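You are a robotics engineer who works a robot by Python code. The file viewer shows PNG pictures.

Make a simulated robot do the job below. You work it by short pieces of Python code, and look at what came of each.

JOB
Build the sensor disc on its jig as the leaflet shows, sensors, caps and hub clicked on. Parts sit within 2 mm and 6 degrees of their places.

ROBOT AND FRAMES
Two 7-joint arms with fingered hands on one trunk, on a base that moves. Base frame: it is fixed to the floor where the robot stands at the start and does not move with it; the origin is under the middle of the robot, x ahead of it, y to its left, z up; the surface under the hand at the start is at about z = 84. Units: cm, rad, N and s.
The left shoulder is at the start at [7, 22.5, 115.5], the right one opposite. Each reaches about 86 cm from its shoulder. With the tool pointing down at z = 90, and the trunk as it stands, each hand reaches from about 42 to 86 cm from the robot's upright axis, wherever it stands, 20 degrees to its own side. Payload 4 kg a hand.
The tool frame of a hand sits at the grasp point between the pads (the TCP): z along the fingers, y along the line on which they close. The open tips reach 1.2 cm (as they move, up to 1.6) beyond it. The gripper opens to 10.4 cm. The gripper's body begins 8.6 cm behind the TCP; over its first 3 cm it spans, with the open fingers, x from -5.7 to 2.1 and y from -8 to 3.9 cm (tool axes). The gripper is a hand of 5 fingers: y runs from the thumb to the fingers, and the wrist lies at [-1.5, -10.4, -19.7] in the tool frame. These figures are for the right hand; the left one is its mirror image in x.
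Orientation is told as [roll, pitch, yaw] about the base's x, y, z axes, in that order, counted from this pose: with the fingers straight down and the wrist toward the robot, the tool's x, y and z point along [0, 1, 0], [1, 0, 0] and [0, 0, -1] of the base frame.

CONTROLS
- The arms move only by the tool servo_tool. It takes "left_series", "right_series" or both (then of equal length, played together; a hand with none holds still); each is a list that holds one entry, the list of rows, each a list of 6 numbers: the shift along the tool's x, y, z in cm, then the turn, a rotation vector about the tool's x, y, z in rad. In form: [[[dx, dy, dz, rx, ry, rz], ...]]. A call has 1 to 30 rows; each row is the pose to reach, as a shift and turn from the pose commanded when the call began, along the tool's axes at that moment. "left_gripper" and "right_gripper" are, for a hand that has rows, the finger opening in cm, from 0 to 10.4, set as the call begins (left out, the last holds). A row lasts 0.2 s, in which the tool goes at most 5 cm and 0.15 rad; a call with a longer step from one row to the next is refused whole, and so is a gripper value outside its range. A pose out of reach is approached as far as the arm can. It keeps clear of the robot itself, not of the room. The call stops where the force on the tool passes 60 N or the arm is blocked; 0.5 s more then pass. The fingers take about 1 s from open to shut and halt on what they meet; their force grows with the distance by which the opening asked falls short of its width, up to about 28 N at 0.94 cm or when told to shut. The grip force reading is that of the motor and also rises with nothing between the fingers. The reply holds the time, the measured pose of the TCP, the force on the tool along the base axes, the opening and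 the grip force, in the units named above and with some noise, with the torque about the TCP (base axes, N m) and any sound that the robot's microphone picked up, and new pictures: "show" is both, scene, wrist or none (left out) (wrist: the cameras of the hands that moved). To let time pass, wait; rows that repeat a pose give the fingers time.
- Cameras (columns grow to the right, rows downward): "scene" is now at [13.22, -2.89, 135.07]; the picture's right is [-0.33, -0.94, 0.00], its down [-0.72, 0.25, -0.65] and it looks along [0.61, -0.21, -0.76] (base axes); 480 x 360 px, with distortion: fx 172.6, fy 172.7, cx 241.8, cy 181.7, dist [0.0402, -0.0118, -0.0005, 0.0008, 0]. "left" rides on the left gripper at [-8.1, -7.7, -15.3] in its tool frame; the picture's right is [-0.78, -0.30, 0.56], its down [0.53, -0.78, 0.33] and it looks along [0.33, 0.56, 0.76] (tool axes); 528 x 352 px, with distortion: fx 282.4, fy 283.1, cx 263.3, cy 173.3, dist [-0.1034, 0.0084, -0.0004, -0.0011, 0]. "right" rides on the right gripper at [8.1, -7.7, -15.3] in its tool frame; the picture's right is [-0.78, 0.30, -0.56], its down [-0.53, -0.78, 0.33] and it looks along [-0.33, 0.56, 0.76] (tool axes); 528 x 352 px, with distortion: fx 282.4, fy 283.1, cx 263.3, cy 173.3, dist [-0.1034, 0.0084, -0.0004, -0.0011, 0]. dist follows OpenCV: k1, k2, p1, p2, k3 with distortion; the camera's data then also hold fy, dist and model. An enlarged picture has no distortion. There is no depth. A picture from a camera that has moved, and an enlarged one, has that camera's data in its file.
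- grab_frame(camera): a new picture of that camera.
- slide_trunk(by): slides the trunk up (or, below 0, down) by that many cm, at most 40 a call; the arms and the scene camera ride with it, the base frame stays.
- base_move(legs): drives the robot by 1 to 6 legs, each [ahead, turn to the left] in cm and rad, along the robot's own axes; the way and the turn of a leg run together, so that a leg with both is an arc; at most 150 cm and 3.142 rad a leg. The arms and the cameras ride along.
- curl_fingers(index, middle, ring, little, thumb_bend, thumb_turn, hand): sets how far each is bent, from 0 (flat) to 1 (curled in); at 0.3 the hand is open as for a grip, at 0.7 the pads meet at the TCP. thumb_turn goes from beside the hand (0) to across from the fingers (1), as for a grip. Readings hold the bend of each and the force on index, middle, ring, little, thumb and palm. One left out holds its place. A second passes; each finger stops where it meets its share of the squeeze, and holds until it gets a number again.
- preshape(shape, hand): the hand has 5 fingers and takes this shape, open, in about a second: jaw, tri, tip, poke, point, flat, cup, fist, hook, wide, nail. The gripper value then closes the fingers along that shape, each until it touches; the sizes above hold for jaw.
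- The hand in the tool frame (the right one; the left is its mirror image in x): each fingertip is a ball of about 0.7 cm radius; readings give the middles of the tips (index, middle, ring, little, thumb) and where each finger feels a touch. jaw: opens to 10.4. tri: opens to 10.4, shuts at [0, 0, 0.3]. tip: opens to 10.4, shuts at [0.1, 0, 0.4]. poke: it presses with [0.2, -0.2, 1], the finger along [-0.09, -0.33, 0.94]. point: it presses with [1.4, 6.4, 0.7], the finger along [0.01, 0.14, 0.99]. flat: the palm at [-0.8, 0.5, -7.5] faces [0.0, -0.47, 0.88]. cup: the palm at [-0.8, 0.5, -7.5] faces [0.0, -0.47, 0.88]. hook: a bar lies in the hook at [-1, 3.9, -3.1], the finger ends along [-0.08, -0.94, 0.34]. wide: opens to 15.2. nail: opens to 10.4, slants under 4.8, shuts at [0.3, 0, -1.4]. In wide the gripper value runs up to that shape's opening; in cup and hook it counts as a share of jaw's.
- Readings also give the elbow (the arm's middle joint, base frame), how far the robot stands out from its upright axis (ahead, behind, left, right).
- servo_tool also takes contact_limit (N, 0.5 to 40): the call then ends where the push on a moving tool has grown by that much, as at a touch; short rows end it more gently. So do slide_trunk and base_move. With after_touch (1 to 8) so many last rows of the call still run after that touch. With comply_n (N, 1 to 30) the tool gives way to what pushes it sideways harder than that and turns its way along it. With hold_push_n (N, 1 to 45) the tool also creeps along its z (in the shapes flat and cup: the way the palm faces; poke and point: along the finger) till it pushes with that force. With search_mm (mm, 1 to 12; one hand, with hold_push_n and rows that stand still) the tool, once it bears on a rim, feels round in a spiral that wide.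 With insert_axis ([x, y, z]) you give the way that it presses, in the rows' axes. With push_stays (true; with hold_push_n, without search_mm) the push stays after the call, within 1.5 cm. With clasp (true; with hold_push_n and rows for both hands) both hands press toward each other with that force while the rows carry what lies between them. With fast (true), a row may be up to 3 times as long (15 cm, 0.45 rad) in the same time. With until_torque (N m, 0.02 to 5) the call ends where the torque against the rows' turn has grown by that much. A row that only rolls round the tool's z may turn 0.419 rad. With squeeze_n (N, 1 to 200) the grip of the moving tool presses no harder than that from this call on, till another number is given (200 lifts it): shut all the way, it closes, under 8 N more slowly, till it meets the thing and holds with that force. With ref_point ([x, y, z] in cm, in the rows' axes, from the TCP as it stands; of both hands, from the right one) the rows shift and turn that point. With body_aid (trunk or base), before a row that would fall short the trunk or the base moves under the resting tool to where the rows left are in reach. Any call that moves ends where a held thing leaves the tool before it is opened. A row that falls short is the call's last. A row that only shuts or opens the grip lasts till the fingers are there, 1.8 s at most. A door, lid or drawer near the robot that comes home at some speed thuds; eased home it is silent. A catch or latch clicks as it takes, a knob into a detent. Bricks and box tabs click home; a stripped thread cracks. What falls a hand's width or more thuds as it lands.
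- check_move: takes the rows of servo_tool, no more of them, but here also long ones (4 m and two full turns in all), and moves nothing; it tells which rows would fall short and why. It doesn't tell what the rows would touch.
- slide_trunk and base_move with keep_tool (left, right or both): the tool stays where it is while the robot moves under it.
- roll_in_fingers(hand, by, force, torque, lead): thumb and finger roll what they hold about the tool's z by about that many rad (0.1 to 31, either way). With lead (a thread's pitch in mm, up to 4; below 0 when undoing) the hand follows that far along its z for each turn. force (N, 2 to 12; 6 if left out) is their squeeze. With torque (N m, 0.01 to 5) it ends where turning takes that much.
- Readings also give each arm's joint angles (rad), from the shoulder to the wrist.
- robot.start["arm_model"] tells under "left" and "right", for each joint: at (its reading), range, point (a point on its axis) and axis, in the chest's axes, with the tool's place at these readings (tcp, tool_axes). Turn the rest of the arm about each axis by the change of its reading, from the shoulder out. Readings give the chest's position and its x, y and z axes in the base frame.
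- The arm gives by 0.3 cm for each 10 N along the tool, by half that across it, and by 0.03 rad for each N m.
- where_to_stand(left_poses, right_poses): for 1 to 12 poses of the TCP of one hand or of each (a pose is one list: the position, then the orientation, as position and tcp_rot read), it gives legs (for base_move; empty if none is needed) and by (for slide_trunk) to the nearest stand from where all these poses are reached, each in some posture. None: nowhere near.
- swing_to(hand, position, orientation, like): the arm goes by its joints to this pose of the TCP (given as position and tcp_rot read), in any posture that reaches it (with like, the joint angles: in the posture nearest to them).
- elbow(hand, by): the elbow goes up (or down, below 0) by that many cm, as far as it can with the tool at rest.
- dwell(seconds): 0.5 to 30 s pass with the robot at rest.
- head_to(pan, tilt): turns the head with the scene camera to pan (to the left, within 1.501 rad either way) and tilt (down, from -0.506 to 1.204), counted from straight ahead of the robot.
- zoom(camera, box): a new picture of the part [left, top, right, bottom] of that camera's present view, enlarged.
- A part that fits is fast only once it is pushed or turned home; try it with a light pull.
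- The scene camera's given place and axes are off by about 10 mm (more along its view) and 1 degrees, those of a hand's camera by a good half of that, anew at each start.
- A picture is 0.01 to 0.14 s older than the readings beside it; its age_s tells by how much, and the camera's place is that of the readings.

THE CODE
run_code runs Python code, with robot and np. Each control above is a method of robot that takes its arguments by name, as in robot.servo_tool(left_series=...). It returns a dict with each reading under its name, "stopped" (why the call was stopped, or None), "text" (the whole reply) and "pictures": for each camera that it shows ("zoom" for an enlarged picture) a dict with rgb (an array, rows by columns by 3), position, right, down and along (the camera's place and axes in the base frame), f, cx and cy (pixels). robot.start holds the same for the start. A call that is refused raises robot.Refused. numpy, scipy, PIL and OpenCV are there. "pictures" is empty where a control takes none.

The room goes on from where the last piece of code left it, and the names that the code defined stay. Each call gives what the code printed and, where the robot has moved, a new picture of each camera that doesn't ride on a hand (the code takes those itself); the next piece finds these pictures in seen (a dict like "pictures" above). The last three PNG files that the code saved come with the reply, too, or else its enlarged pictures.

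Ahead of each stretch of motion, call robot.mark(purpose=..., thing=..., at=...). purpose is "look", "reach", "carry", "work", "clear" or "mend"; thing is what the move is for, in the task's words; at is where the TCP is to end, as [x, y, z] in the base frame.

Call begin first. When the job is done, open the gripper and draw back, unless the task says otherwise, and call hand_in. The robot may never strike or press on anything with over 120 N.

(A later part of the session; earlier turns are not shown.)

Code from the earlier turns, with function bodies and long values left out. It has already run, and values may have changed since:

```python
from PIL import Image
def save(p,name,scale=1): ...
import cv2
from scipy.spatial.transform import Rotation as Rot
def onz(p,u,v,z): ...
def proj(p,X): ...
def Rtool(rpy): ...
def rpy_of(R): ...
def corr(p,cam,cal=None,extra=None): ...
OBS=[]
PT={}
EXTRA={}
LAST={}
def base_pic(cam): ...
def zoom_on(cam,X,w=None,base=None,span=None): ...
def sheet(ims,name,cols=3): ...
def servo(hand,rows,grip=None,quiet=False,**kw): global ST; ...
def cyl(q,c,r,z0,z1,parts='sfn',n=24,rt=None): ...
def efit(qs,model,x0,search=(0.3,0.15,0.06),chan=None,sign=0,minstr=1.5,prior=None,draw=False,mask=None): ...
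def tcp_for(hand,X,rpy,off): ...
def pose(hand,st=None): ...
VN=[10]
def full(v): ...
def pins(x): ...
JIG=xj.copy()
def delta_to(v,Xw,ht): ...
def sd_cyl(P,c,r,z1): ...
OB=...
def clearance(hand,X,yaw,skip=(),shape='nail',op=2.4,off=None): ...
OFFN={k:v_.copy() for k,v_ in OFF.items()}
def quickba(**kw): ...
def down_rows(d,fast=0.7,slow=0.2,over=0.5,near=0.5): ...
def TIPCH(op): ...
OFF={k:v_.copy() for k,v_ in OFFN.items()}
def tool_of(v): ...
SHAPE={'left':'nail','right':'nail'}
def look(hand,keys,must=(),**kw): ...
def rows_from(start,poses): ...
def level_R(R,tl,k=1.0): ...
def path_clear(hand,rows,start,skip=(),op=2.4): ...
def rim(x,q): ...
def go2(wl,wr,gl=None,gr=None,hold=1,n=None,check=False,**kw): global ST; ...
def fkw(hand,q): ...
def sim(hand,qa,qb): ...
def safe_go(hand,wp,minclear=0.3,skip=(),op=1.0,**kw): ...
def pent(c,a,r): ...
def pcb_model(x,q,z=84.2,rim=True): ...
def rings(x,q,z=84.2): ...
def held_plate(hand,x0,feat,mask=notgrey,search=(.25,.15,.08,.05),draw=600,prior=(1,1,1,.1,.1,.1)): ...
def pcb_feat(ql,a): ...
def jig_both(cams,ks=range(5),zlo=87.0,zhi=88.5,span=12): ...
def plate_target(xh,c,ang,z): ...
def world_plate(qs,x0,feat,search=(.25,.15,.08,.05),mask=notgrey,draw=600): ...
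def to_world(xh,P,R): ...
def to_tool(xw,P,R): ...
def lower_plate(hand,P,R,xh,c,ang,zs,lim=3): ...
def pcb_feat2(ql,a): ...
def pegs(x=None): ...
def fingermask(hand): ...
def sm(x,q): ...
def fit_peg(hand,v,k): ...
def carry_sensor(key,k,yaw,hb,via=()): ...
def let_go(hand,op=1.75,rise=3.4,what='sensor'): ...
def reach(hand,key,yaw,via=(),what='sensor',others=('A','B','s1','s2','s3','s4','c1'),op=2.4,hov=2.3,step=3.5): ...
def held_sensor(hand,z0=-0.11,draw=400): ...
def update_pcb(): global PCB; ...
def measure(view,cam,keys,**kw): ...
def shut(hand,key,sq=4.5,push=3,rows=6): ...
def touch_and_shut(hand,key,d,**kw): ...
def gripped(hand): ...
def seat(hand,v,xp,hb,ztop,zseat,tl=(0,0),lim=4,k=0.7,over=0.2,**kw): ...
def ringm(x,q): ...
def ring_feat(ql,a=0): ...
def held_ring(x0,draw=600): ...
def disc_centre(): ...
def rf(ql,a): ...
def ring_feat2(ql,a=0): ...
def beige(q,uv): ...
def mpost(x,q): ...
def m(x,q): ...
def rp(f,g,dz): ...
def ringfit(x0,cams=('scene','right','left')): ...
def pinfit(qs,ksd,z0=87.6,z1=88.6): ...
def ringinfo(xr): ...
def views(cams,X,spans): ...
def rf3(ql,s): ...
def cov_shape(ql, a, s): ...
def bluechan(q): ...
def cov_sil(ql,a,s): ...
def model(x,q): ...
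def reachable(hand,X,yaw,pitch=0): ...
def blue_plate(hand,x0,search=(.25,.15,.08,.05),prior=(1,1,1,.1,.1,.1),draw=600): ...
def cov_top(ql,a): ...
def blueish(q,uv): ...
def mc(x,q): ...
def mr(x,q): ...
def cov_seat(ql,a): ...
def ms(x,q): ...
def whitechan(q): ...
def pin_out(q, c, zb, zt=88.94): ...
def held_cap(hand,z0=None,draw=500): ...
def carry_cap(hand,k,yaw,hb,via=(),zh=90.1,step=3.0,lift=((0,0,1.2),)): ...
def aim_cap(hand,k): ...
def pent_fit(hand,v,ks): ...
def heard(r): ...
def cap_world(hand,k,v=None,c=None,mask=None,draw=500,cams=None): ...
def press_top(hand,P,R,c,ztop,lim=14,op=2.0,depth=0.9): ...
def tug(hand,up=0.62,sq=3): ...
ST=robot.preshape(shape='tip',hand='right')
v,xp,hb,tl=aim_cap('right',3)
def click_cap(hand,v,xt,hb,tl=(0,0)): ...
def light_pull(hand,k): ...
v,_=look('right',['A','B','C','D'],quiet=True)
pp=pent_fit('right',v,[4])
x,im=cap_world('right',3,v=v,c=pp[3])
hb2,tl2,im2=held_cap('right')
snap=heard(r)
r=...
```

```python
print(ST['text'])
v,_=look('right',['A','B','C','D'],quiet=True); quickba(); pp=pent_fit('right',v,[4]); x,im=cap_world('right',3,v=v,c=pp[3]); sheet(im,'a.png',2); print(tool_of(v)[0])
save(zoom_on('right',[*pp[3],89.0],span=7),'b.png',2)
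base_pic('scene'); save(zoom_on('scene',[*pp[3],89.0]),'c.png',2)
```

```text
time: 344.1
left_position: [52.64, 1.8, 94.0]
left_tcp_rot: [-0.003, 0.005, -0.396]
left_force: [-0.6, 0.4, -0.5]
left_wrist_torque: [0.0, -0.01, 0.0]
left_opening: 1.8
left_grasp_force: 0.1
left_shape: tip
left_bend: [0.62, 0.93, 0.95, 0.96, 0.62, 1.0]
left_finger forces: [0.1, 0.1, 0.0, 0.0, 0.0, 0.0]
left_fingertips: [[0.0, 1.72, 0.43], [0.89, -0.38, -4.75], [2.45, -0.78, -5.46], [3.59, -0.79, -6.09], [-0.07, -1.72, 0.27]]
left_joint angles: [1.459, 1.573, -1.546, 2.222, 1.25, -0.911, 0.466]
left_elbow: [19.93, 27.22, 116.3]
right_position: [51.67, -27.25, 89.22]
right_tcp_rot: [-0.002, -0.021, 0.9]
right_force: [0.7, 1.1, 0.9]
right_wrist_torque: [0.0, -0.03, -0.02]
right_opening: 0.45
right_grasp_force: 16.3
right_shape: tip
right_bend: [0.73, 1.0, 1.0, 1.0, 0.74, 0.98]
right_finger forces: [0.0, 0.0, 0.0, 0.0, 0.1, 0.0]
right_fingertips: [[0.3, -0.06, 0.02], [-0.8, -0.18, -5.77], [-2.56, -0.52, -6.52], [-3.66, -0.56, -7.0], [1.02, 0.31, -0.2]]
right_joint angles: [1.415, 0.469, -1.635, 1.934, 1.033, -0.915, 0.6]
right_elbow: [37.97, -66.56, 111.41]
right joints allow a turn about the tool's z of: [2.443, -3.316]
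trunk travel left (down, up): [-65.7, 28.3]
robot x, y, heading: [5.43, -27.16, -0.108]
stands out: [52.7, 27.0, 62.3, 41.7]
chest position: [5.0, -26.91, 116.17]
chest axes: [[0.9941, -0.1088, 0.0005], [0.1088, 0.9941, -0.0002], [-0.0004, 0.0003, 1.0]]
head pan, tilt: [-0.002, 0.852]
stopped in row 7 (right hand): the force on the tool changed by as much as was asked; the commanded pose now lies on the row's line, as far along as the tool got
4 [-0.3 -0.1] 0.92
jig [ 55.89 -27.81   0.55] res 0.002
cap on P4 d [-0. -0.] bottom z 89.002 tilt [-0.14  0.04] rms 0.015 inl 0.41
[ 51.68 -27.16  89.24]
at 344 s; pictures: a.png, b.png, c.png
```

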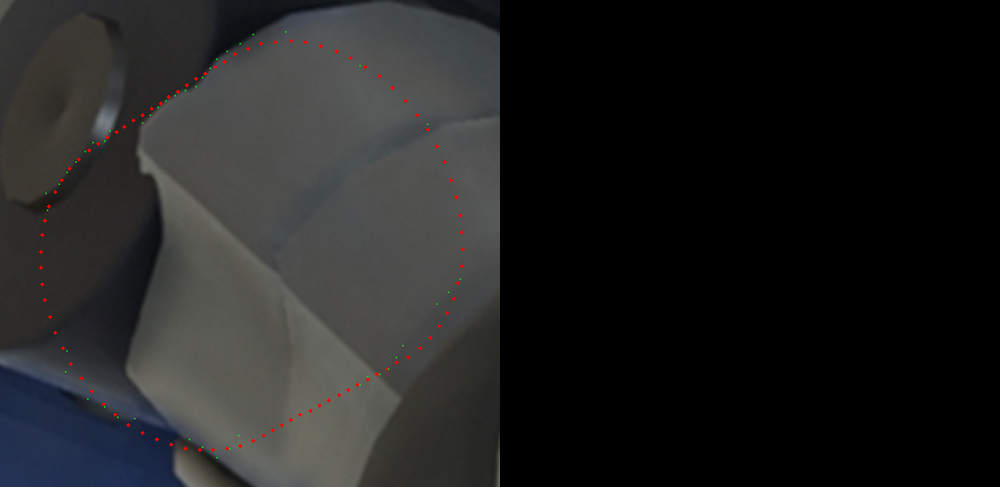

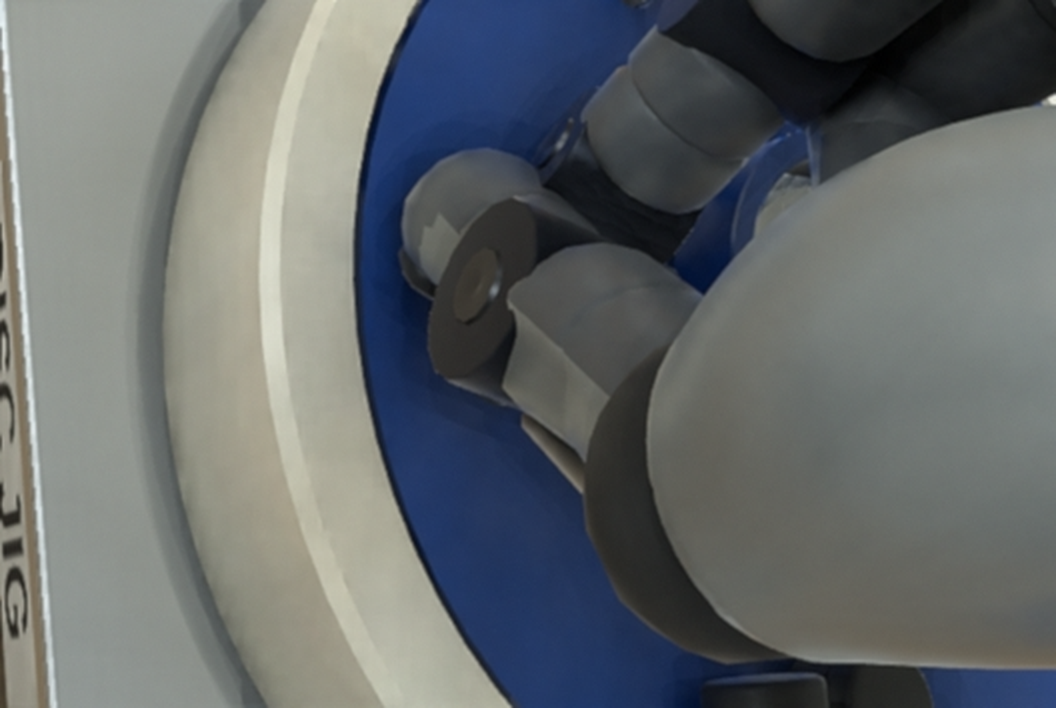

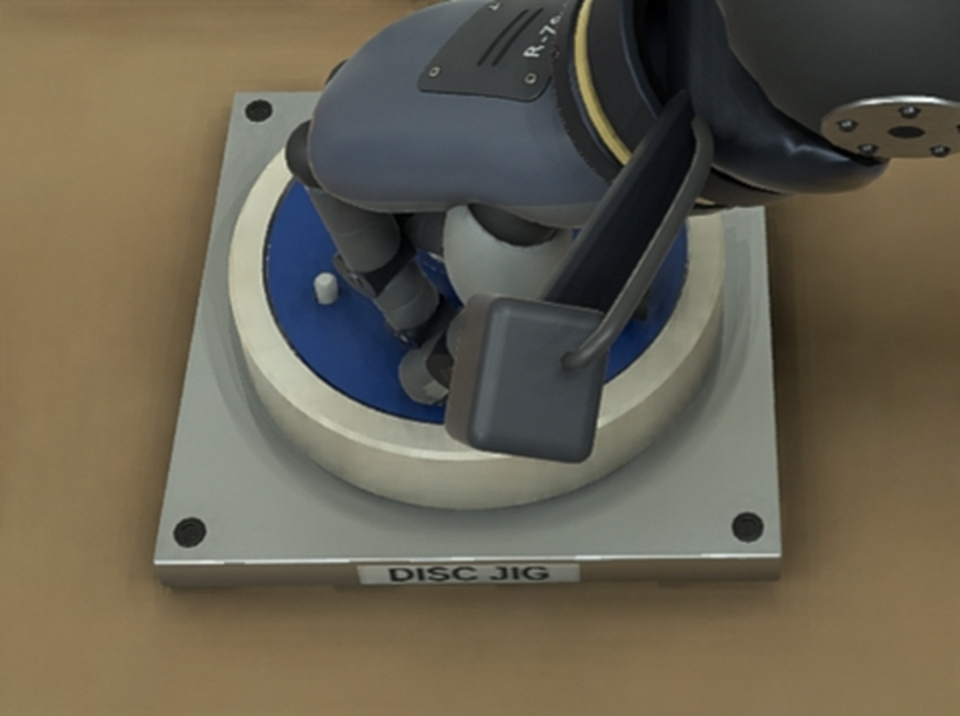

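```python
P,R=pose('right'); robot.mark(purpose='mend',thing='cap',at=list((P+[0,0,2.6]).round(1)))
r=servo('right',[[0,0,-z,0,0,0] for z in (.3,.8,1.4,1.9)]); print(heard(r))
r=servo('right',[[0,0,-z,0,0,0] for z in (.4,.7,.7)],grip=2.4); print(heard(r),r['right_fingertips'])
v,_=look('right',['A','B','C','D'],quiet=True); quickba()
save(zoom_on('right',[53,-27.3,89.0],span=9),'b.png',2)
base_pic('scene'); save(zoom_on('scene',[54,-27.3,89.0]),'c.png',2); save(LAST['right'],'a.png',2)
```

```text
t 345.4 right [51.7, -27.31, 90.87] [-0.003, -0.012, 0.9] F [-0.7, -0.5, -0.2] T [0.02, 0.03, -0.02] open 0.0 grip 15.9 ff [0.0, 0.0, 0.0, 0.0, 0.0, 0.1] stopped None
    right joints allow a turn about the tool's z of: [2.443, -3.316]
[]
t 346.5 right [51.83, -27.27, 91.67] [-0.003, -0.012, 0.903] F [-0.3, -1.3, 0.7] T [-0.02, 0.01, -0.06] open 2.28 grip 0.1 ff [0.0, 0.0, 0.2, 0.1, 0.0, 0.0] stopped None
    right joints allow a turn about the tool's z of: [2.443, -3.316]
[] [[0.05, 1.84, 0.46], [-0.87, -0.36, -4.89], [-2.53, -0.68, -5.64], [-3.6, -0.87, -6.3], [-0.02, -2.05, 0.37]]
at 346 s; pictures: scene, b.png, c.png, a.png
```

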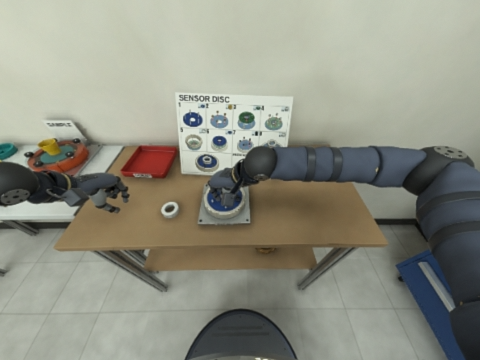

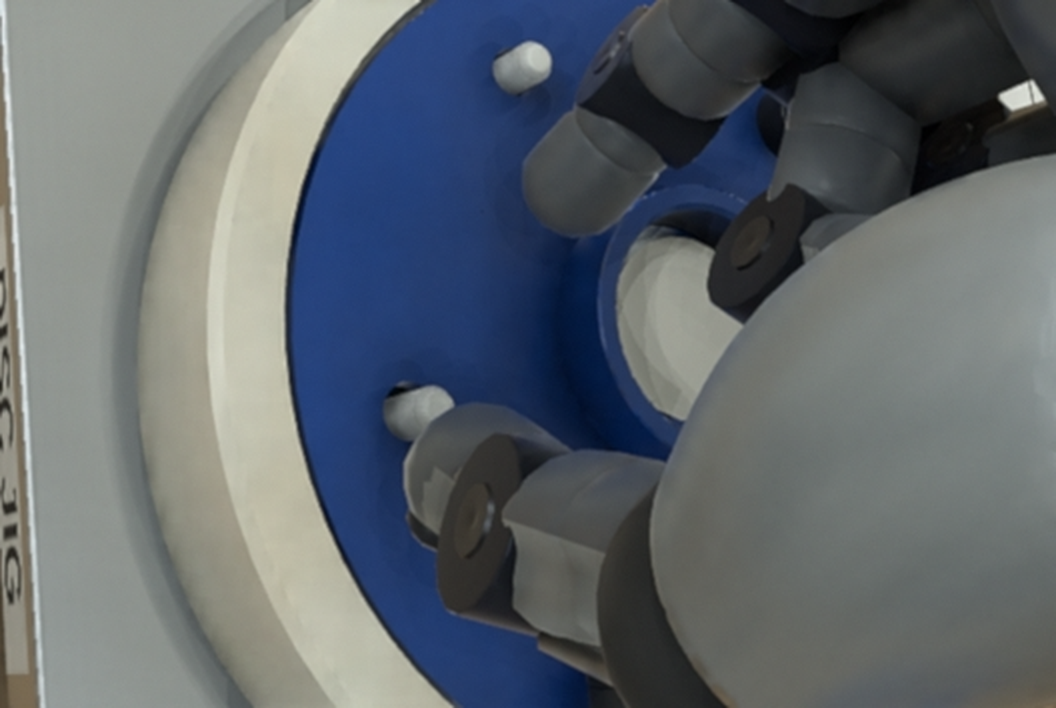

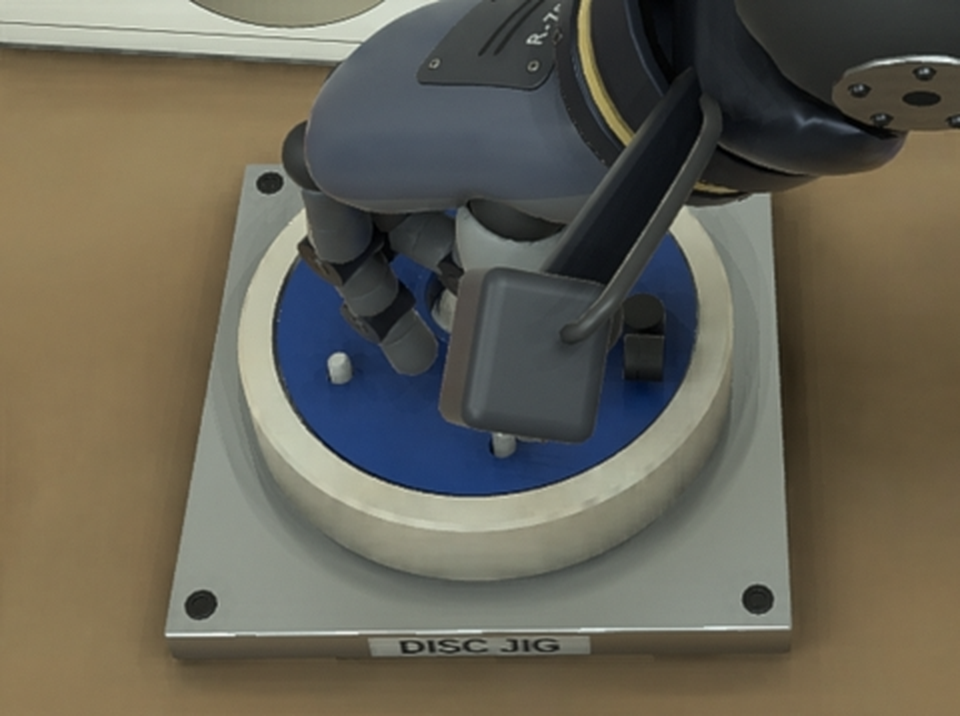

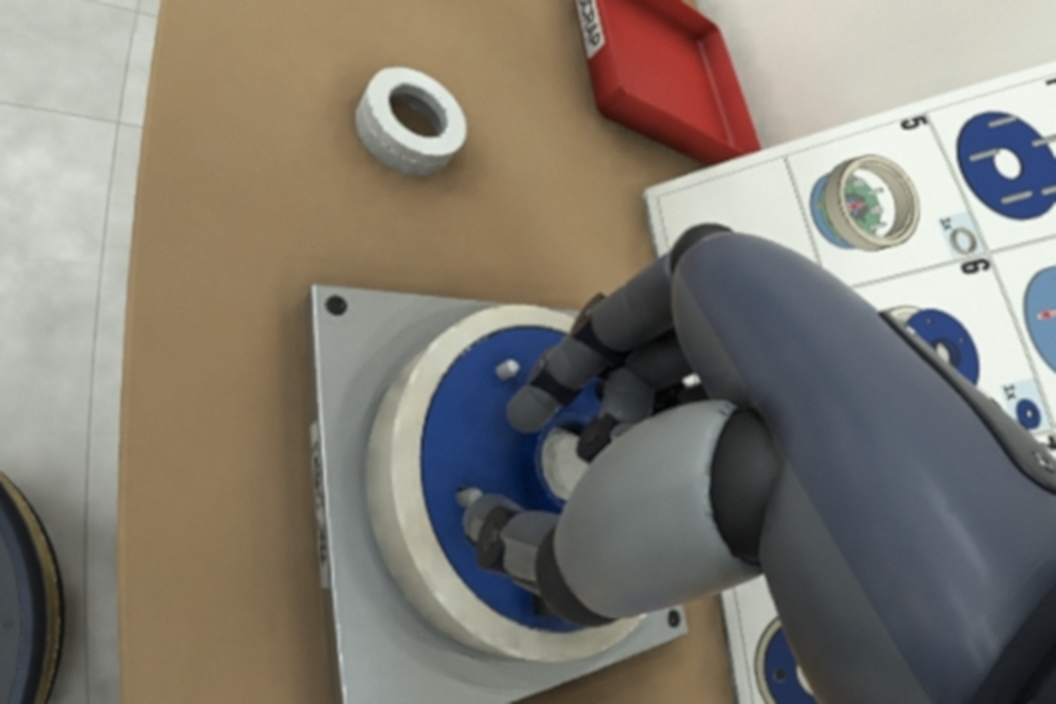

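```python
base_pic('scene'); VN[0]+=1; ws='S%d'%VN[0]; measure(ws,'scene',['A','B','C','D'],quiet=True); quickba()
p=zoom_on('scene',[53.6,-31.6,88.9]); qS=corr(p,'scene',extra=EXTRA[ws])
u,v_=proj(qS,[53.6,-31.6,88.9])[0]; im=p['rgb'][int(v_)-50:int(v_)+50,int(u)-50:int(u)+50]; im=np.clip((im/255.)**.55*255,0,255).astype(np.uint8)
Image.fromarray(cv2.resize(im,None,fx=8,fy=8,interpolation=cv2.INTER_CUBIC)).save('a.png'); print(u,v_)
p=zoom_on('right',[53.2,-31.6,88.9],span=5); im=np.clip((p['rgb']/255.)**.55*255,0,255).astype(np.uint8); Image.fromarray(cv2.resize(im,None,fx=2,fy=2)).save('b.png')
base_pic('left'); save(LAST['left'],'c.png',1.5)
```

```text
S105 B [ 62.04 -34.69   0.36] d [-0.63  1.44] rms 0.014 inl 0.60
237.02283634686063 178.6093450350138
at 346 s; pictures: a.png, b.png, c.png
```

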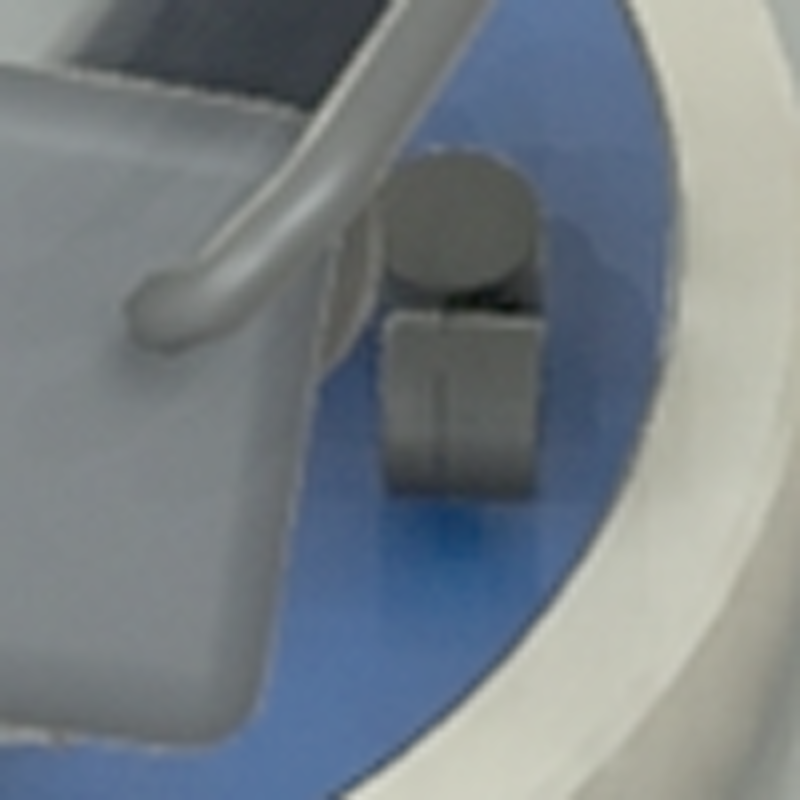

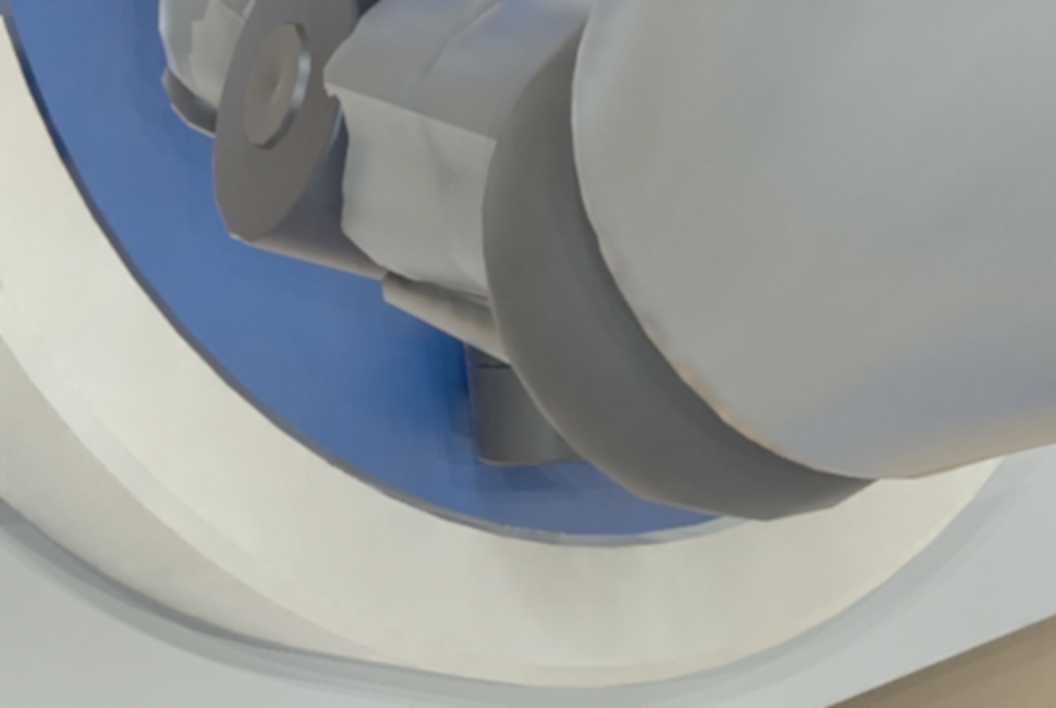

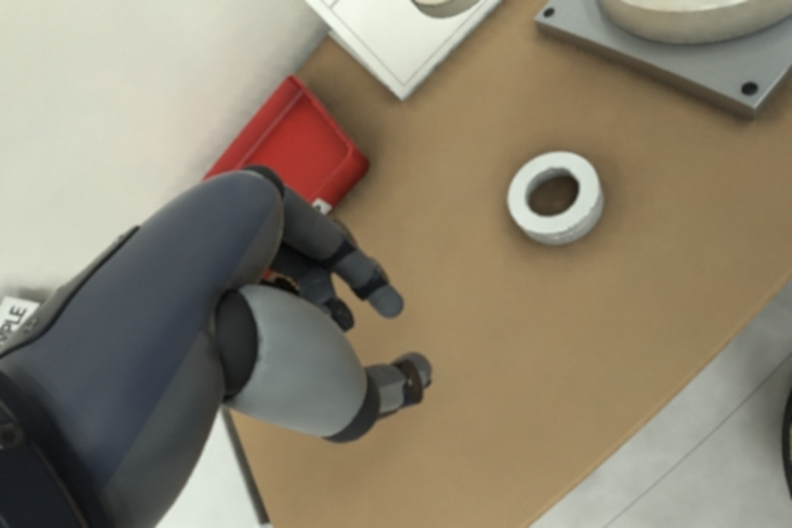

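```python
OBS[:]=[o for o in OBS if not(o[0]==ws and o[1]=='B')]; quickba(); qS=corr(zoom_on('scene',[53.6,-31.6,88.9]),'scene',extra=EXTRA[ws]); print(PT['B'],EXTRA[ws])
def anycyl(q,c,ax,r=.652,h=1.0,parts='sfn',n=30):
    ax=np.array(ax,float)/np.linalg.norm(ax)
    if np.dot(q['position']-c,ax)<0: ax=-ax
    w=np.cross([0,0,1],ax); s=np.linalg.norm(w); R=Rot.from_rotvec(w/max(s,1e-9)*np.arctan2(s,ax[2])).as_matrix()
    ql=dict(q); ql['position']=R.T@(q['position']-c); P,T=cyl(ql,[0,0],r,-h/2,h/2,parts,n=n); return P@R.T+c,T@R.T
X=onz(qS,237-50+463/8,178-50+405/8,88.87); print(X)
best=None
for a in (1.3,1.45,1.6):
    o=efit(qS,lambda x,q:anycyl(q,np.array([x[0],x[1],88.87]),[np.cos(x[2]),np.sin(x[2]),0]),[X[0],X[1],a],search=(.2,.12,.07,.05),prior=[1,1,.3],draw=500); print(o[0].round(3),o[1],o[2])
    if best is None or o[2]>best[2]: best=o
LY=best[0]; ims=best[3]
X3=onz(qS,237-50+458/8,178-50+222/8,89.2); print('P3 cap',X3,'gap',np.linalg.norm(X3[:2]-LY[:2]))
JIG[2]=np.arctan2(*(X3[:2]-JIG[:2])[::-1])+4*np.pi/5; print(JIG[2])
pp=pent_fit('right',v,[3,4]); print(pp)
sheet(ims,'a.png',1)
```

```text
[ 62.68 -36.13  85.43] [ 0. -0. -0. -0. -0.  0.]
[ 53.54 -32.01  88.87]
[ 53.56 -31.98   1.38] 0.01186539211313963 0.6222222222222222
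[ 53.56 -31.98   1.38] 0.011853338004656357 0.6222222222222222
[ 53.55 -31.95   1.54] 0.013664886594934344 0.4777777777777778
P3 cap [ 54.88 -32.13  89.2 ] gap 1.3338750149512097
0.682734491612395
3 [0.03 0.12] 0.68
4 [0.08 0.06] 0.92
jig [ 56.08 -27.69   0.67] res 0.01
[[ 59.61 -24.89]
 [ 59.83 -30.19]
 [ 54.86 -32.03]
 [ 51.57 -27.88]
 [ 54.51 -23.46]]
at 346 s; pictures: a.png
```

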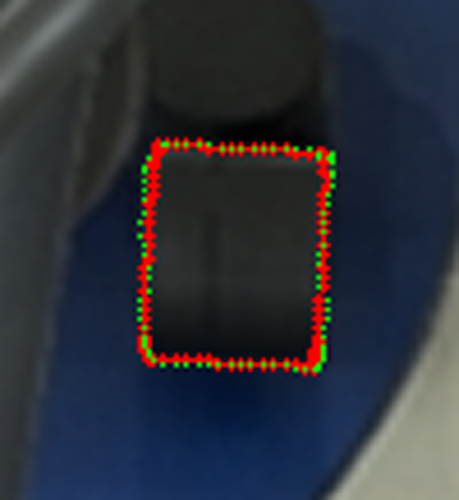

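```python
JIG[:3]=[56.08,-27.69,0.673]
def Rroll(yaw,th): return Rtool([0,0,yaw])@Rot.from_rotvec([0,-th,0]).as_matrix()   # th>0: hand leans to tool +x (camera side of the right hand)
print((-Rroll(0,.5)[:,2]).round(2))
def try_seq(hand,poses):
    P,R=pose(hand); t=robot.check_move(**{hand+'_series':[np.round(rows_from((P,R),poses),4).tolist()]})['text']; return 'ok' if t.startswith('every row') else t[28:140].replace('\n',' ')
ON=OFFN['right']
for xy in ((50,-50),(56,-56),(60,-62),(66,-66)):
    for ps in (0.3,0.7,1.1,1.45):
        X=np.array([*xy,84.8]); R1=Rroll(ps,-.2); R2=Rroll(ps,.45); R3=Rroll(ps,.9)
        poses=[(X+[0,0,8]-R1@ON,R1),(X-R1@ON,R1),(X+[0,0,1.5]-R2@ON,R2),(X+[0,0,.6]-R3@ON,R3)]
        print(xy,ps,try_seq('right',poses))
```

```text
[-0.    0.48  0.88]
(50, -50) 0.3 ok
(50, -50) 0.7 ok
(50, -50) 1.1 ok
(50, -50) 1.45 ok
(56, -56) 0.3 ok
(56, -56) 0.7 ok
(56, -56) 1.1 ok
(56, -56) 1.45 ok
(60, -62) 0.3 ok
(60, -62) 0.7 ok
(60, -62) 1.1 ok
(60, -62) 1.45 ok
(66, -66) 0.3 ok
(66, -66) 0.7 ok
(66, -66) 1.1  row 2 (row 2: the arm is stretched; short by 1.1 cm and 0.0 rad; another posture of the arm reaches the last po
(66, -66) 1.45  row 1, 2, 3 (row 1: the arm is stretched; short by 2.6 cm and 0.035 rad; another posture of the arm reaches the
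at 346 s; pictures: scene
```

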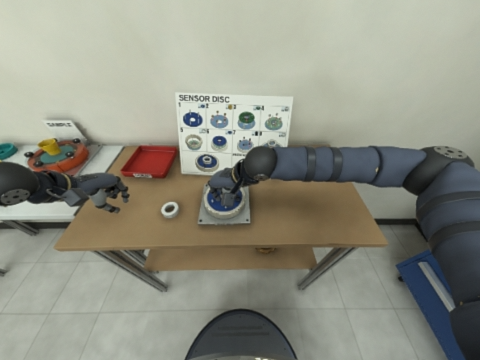

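```python
q=corr(LAST['scene'],'scene'); print([onz(q,u,v_,84).round(1) for u,v_ in ((250,246.5),(330,245.5),(385,244.5))])
for th in (1.0,1.15):
    for ps in (1.3,1.45):
        X=np.array([49,-50,84.8]); R1=Rroll(ps,-.17); R2=Rroll(ps,.5); R3=Rroll(ps,th)
        print(th,ps,try_seq('right',[(X+[0,0,8]-R1@ON,R1),(X-R1@ON,R1),(X+[0,0,1.5]-R2@ON,R2),(X+[0,0,.6]-R3@ON,R3)]))
for k in (1,3,4): OB['P%d'%(k+1)]=(lambda k:lambda P:sd_cyl(P,pins(JIG)[k],.3,88.96))(k)
print(clearance('right',[*LY[:2],88.22+.94],LY[2],['ring'],shape='tip',op=2.1))
yaw=LY[2]; h=tcp_for('right',[*LY[:2],88.22+.94+2.0],[0,0,yaw],OFF['right'])
robot.mark(purpose='mend',thing='cap',at=list((h-[0,0,2]).round(1)))
r=safe_go('right',[(h,[0,0,yaw])],op=2.1,grip=2.1,hold=1)
def lying(hand,c0,ang,zc,v=None,draw=500,mask=None):
    q=corr(zoom_on(hand,[*c0,zc],span=4),hand,extra=EXTRA.get(v) if v else None); best=None
    for dx,dy in ((0,0),(.15,0),(-.15,0),(0,.15),(0,-.15)):
        o=efit(q,lambda x,q:anycyl(q,np.array([x[0],x[1],zc]),[np.cos(x[2]),np.sin(x[2]),0]),[c0[0]+dx,c0[1]+dy,ang],search=(.2,.12,.07,.05),prior=[1,1,.3],draw=draw,chan=(1,.6,.5),mask=mask)
        if best is None or o[2]>best[2]: best=o
    print('lying',best[0].round(3),'rms %.3f inl %.2f'%best[1:3]); return best[0],best[3]
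v,_=look('right',['A','B','C','D'],quiet=True); quickba(); x,im=lying('right',LY[:2],LY[2],88.87,v); sheet(im,'a.png',1)
save(zoom_on('right',[*LY[:2],89.0],span=8),'b.png',2); d=delta_to(v,[*x[:2],88.22+.94],OFF['right']); print(d)
```

```text
[array([ 39.5, -34.1,  84. ]), array([ 36.9, -58. ,  84. ]), array([ 35.4, -74.3,  84. ])]
1.0 1.3 ok
1.0 1.45 ok
1.15 1.3 ok
1.15 1.45 ok
(0.2776541438170159, 'collar')
6 rows; least clearance (1.3, 'collar', 4)
t 348.1 right [53.5, -32.05, 91.54] [-0.001, -0.007, 1.383] F [0.5, -0.3, -0.4] T [0.01, 0.03, 0.01] open 2.18 grip 0.2 ff [0.0, 0.1, 0.0, 0.0, 0.0, 0.0] stopped None
    right joints allow a turn about the tool's z of: [3.142, -2.618]
lying [ 53.47 -31.97   1.55] rms 0.014 inl 0.72
[0.1  0.08 2.1 ]
at 348 s; pictures: scene, a.png, b.png
```

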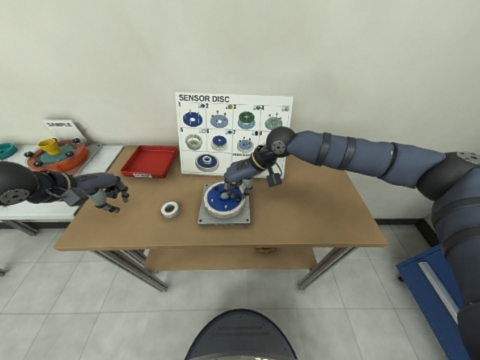

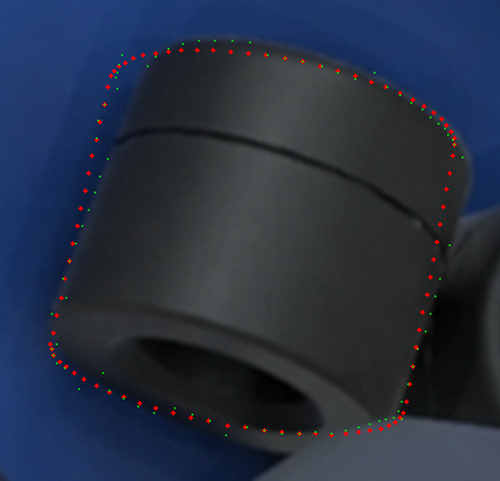

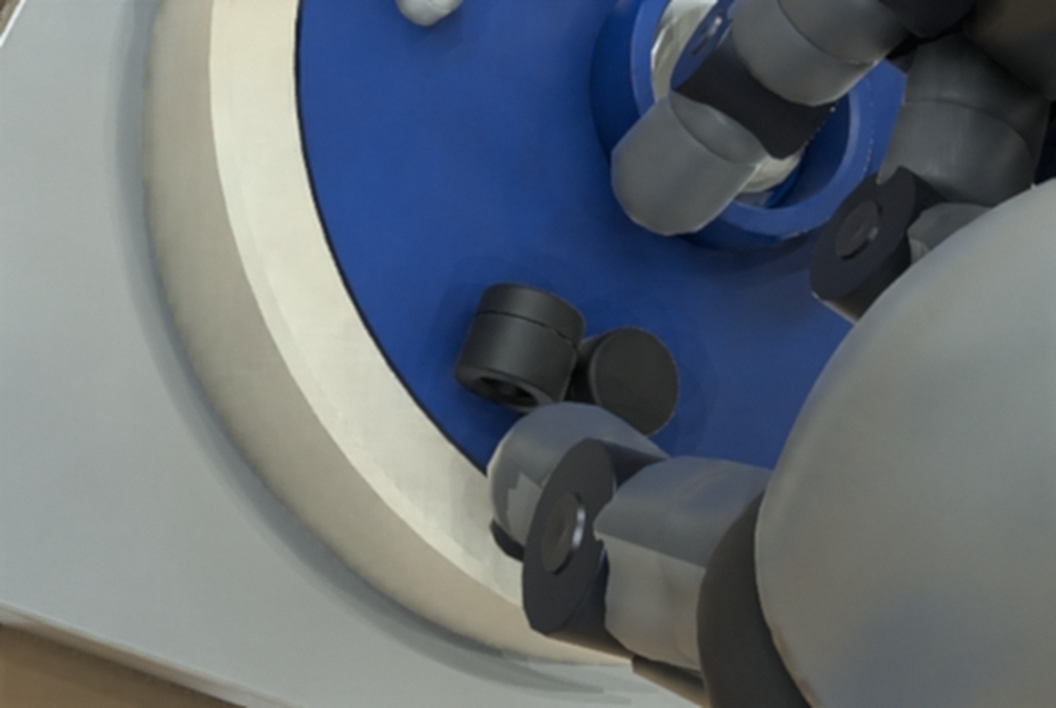

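```python
d=delta_to(v,[53.5,-31.98,88.22+.94],OFF['right']); print(d)
r=servo('right',down_rows(d,over=.3),contact_limit=2); P,R=pose('right'); print(P)
save(zoom_on('right',[*LY[:2],89.0],span=6),'a.png',1.5)
assert abs(P[2]-(88.22+1.29))<0.25
r=servo('right',[[0]*6]*6,grip=0,squeeze_n=4.5,hold_push_n=1); print(r['right_fingertips'])
base_pic('right'); save(zoom_on('right',[*LY[:2],89.0],span=6),'b.png',1.5)
```

```text
[0.07 0.07 2.1 ]
t 350.1 right [53.65, -31.91, 89.49] [-0.001, -0.009, 1.38] F [-0.3, 0.0, -0.5] T [0.0, 0.04, 0.01] open 2.11 grip 0.1 ff [0.3, 0.1, 0.0, 0.0, 0.4, 0.1] stopped stopped in row 7 (right hand): the force on the tool changed by as much as was asked; the commanded pose now lies on the row's line, as far along as the tool got
    right_touch: [[0.3, 2.0, 1.21], -, -, -, [0.18, -2.22, 1.24]] | right joints allow a turn about the tool's z of: [3.142, -2.618] | stopped in row 7 (right hand): the force on the tool changed by as much as was asked; the commanded pose now lies on the row's line, as far along as the tool got
[ 53.61 -31.87  89.58]
t 352.1 right [53.66, -31.91, 89.52] [-0.001, -0.01, 1.38] F [-0.2, -0.2, 2.6] T [0.01, 0.0, -0.01] open 0.37 grip 3.8 ff [8.0, 0.0, 0.1, 0.0, 6.3, 0.0] stopped None
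    left_mean force: [-0.02, -0.01, -0.15] | right_mean force: [0.01, -0.24, 1.13] | right_touch: [[0.25, 0.69, 0.57], -, -, -, [0.11, -0.58, 0.33]] | right joints allow a turn about the tool's z of: [3.142, -2.618]
[[0.18, 1.09, 0.5], [-0.95, -0.41, -5.64], [-2.43, -0.55, -6.31], [-3.56, -0.63, -6.83], [-0.13, -1.07, 0.27]]
at 352 s; pictures: scene, a.png, b.png
```

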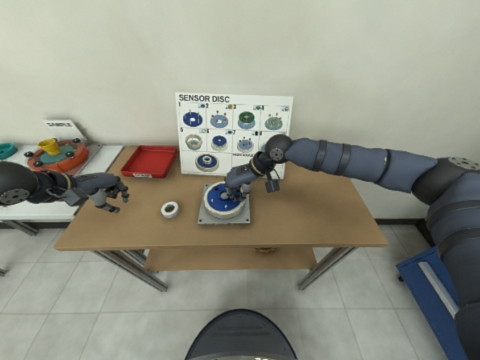

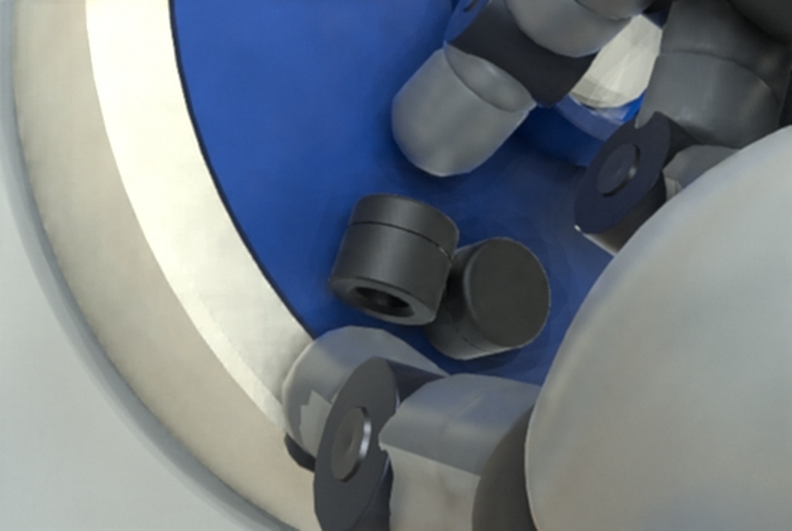

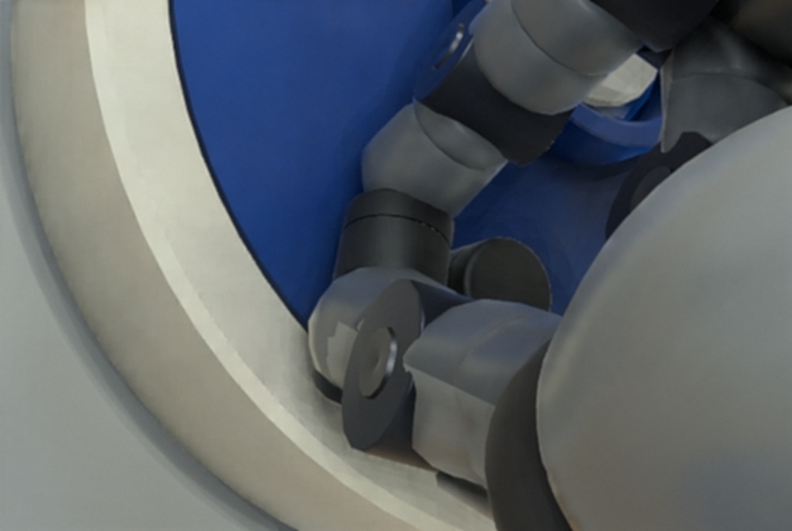

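```python
P,R=pose('right'); yaw=-0.12; T=tcp_for('right',[49.5,-51,84.94+1.0],[0,0,yaw],OFF['right'])
robot.mark(purpose='mend',thing='cap',at=list((T-[0,0,1]).round(1)))
wp=[(P+[-.1,0,1.0],R),(P+[-.6,-1.5,2.6],R),(np.array([51,-42,91.5]),[0,0,.6]),(T+[0,0,2],[0,0,-.05]),(T,[0,0,yaw])]
r=safe_go('right',wp,op=1.2,skip=('P3',),hold=1,minclear=0.2)
base_pic('right'); save(zoom_on('right',pose('right')[0]-[0,0,.6],span=6),'a.png',1.5)
assert r['right_finger forces'][0]>1
r=servo('right',down_rows([0,0,1.0],over=.4),contact_limit=2); print(pose('right')[0])
```

```text
21 rows; least clearance (0.93, 'ring', 1)
t 356.8 right [49.49, -51.07, 86.29] [-0.012, 0.006, -0.118] F [-0.1, -0.4, 0.0] T [0.05, 0.0, 0.02] open 0.31 grip 4.8 ff [5.3, 0.0, 0.0, 0.0, 5.8, 0.1] stopped None
    right_touch: [[0.18, 0.54, 0.44], -, -, -, [0.02, -0.59, 0.29]] | right joints allow a turn about the tool's z of: [1.571, -4.189]
t 358.7 right [49.58, -51.16, 85.28] [-0.01, 0.005, -0.119] F [1.1, -0.3, 1.4] T [0.01, -0.05, -0.02] open 0.31 grip 4.6 ff [6.0, 0.0, 0.1, 0.1, 6.3, 0.1] stopped stopped in row 7 (right hand): the force on the tool changed by as much as was asked; the commanded pose now lies on the row's line, as far along as the tool got
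    right_touch: [[0.14, 0.4, 0.37], -, -, -, [0.01, -0.62, 0.33]] | right joints allow a turn about the tool's z of: [1.745, -4.189] | stopped in row 7 (right hand): the force on the tool changed by as much as was asked; the commanded pose now lies on the row's line, as far along as the tool got
[ 49.44 -51.2   85.27]
at 359 s; pictures: scene, a.png
```

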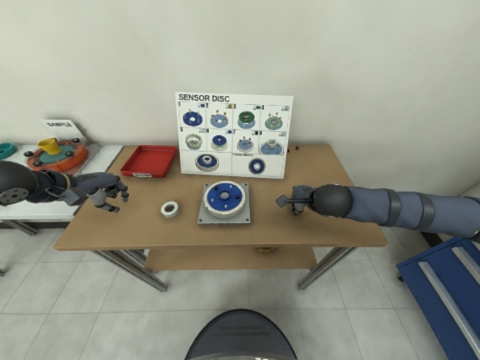

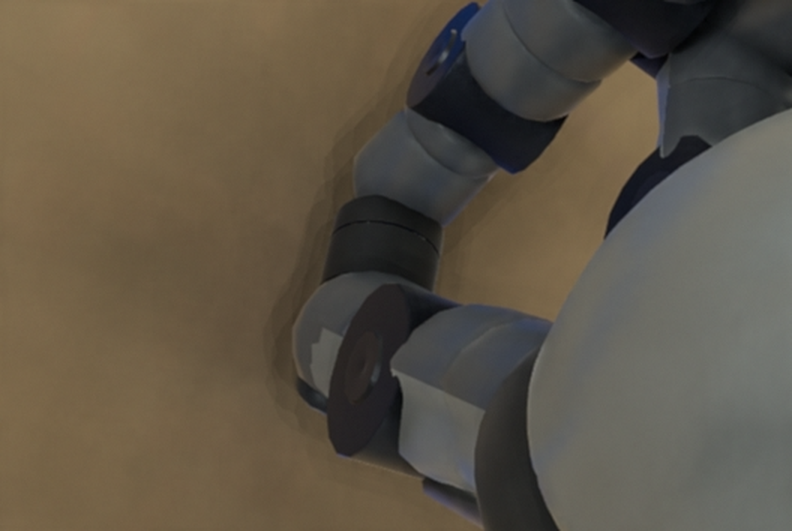

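```python
P,R=pose('right'); robot.mark(purpose='mend',thing='cap',at=list((P+[0,0,2.5]).round(1)))
r=servo('right',[[0]*6]*3+[[0,0,-z,0,0,0] for z in (.4,1.0,1.8,2.5)],grip=2.0)
base_pic('right'); x,im=lying('right',[49.5,-51.2],-0.12,84.65); base_pic('scene'); x2,im2=lying('scene',x[:2],x[2],84.65); sheet(im+im2,'a.png',2)
save(LAST['right'],'b.png',1.5)
```

```text
t 361.3 right [49.54, -51.06, 87.77] [-0.011, 0.007, -0.118] F [0.3, 0.1, -0.1] T [-0.01, -0.01, -0.01] open 1.95 grip 0.2 ff [0.0, 0.0, 0.0, 0.1, 0.0, 0.1] stopped None
    right joints allow a turn about the tool's z of: [1.571, -4.189]
lying [ 49.38 -51.01  -0.04] rms 0.016 inl 0.71
lying [ 49.11 -50.97  -0.1 ] rms 0.009 inl 0.79
at 361 s; pictures: scene, a.png, b.png
```

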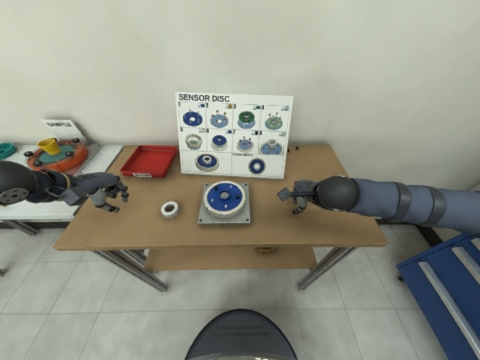

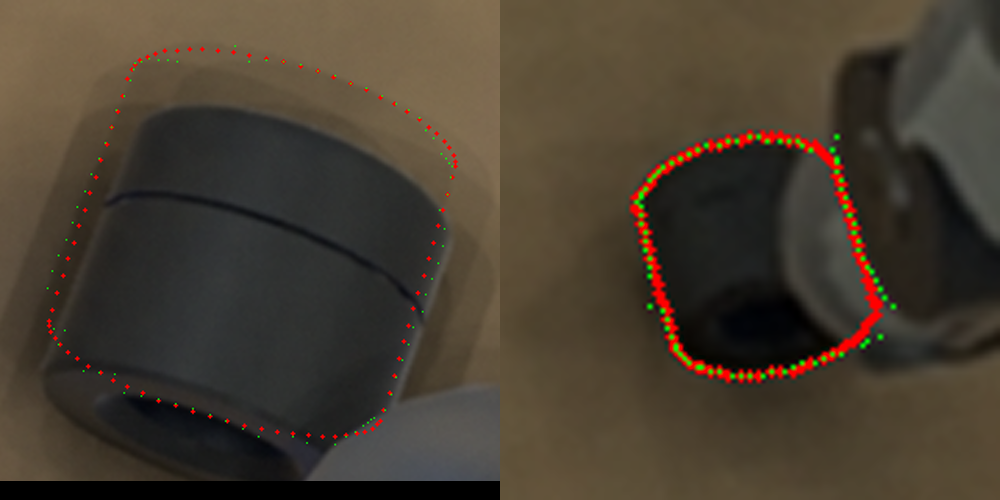

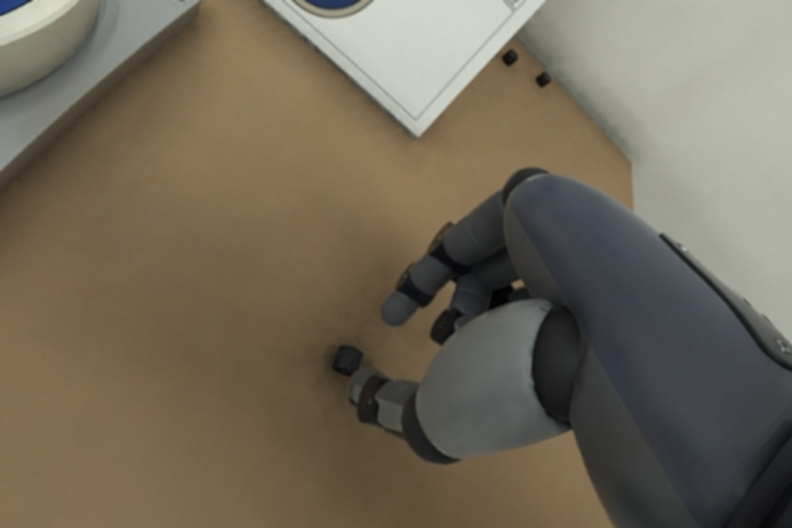

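```python
def lying(hand,c0,ang,zc,v=None,draw=500,mask=None,chan=(1,0,-1.1)):
    q=corr(zoom_on(hand,[*c0,zc],span=4),hand,extra=EXTRA.get(v) if v else None); best=None
    for dx,dy in ((0,0),(.2,0),(-.2,0),(0,.2),(0,-.2)):
        o=efit(q,lambda x,q:anycyl(q,np.array([x[0],x[1],zc]),[np.cos(x[2]),np.sin(x[2]),0]),[c0[0]+dx,c0[1]+dy,ang],search=(.3,.2,.12,.07,.05),prior=[1,1,.3],draw=draw,chan=chan,mask=mask)
        if best is None or o[2]>best[2]: best=o
    print('lying',best[0].round(3),'rms %.3f inl %.2f'%best[1:3]); return best[0],best[3]
x,im=lying('right',[49.2,-51.05],-0.1,84.65); LY=x.copy()
assert np.linalg.norm(x[:2]-x2[:2])<0.3
SHAPE['right']='nail'; OFF['right']=OFFN['right'].copy()
psi=-0.11+np.pi/2; R1=Rroll(psi,-.15); Xh=np.array([*LY[:2],84.8+2.3]); T=Xh-R1@OFF['right']
robot.mark(purpose='mend',thing='cap',at=list((T-[0,0,2.3]).round(1)))
ST=robot.preshape(shape='nail',hand='right')
r=safe_go('right',[(T,R1)],op=2.4,grip=2.4,hold=1)
base_pic('right'); x,im=lying('right',LY[:2],LY[2],84.65); sheet(im,'a.png',1); save(LAST['right'],'b.png',1.5)
P,R=pose('right'); print(np.array([*x[:2],84.8])-(P+R@OFF['right']), rpy_of(R))
```

```text
lying [ 49.17 -51.07  -0.09] rms 0.013 inl 0.78
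20 rows; least clearance (9, None, 0)
t 366.5 right [49.18, -50.79, 85.64] [0.149, -0.004, 1.463] F [-0.6, 0.0, 0.2] T [0.02, -0.02, -0.01] open 2.38 grip 0.1 ff [0.1, 0.0, 0.0, 0.1, 0.0, 0.0] stopped None
    right joints allow a turn about the tool's z of: [3.316, -2.443]
lying [ 49.17 -51.01  -0.07] rms 0.008 inl 0.69
[-0.04 -0.18 -2.29] [ 0.15 -0.    1.46]
at 367 s; pictures: scene, a.png, b.png
```

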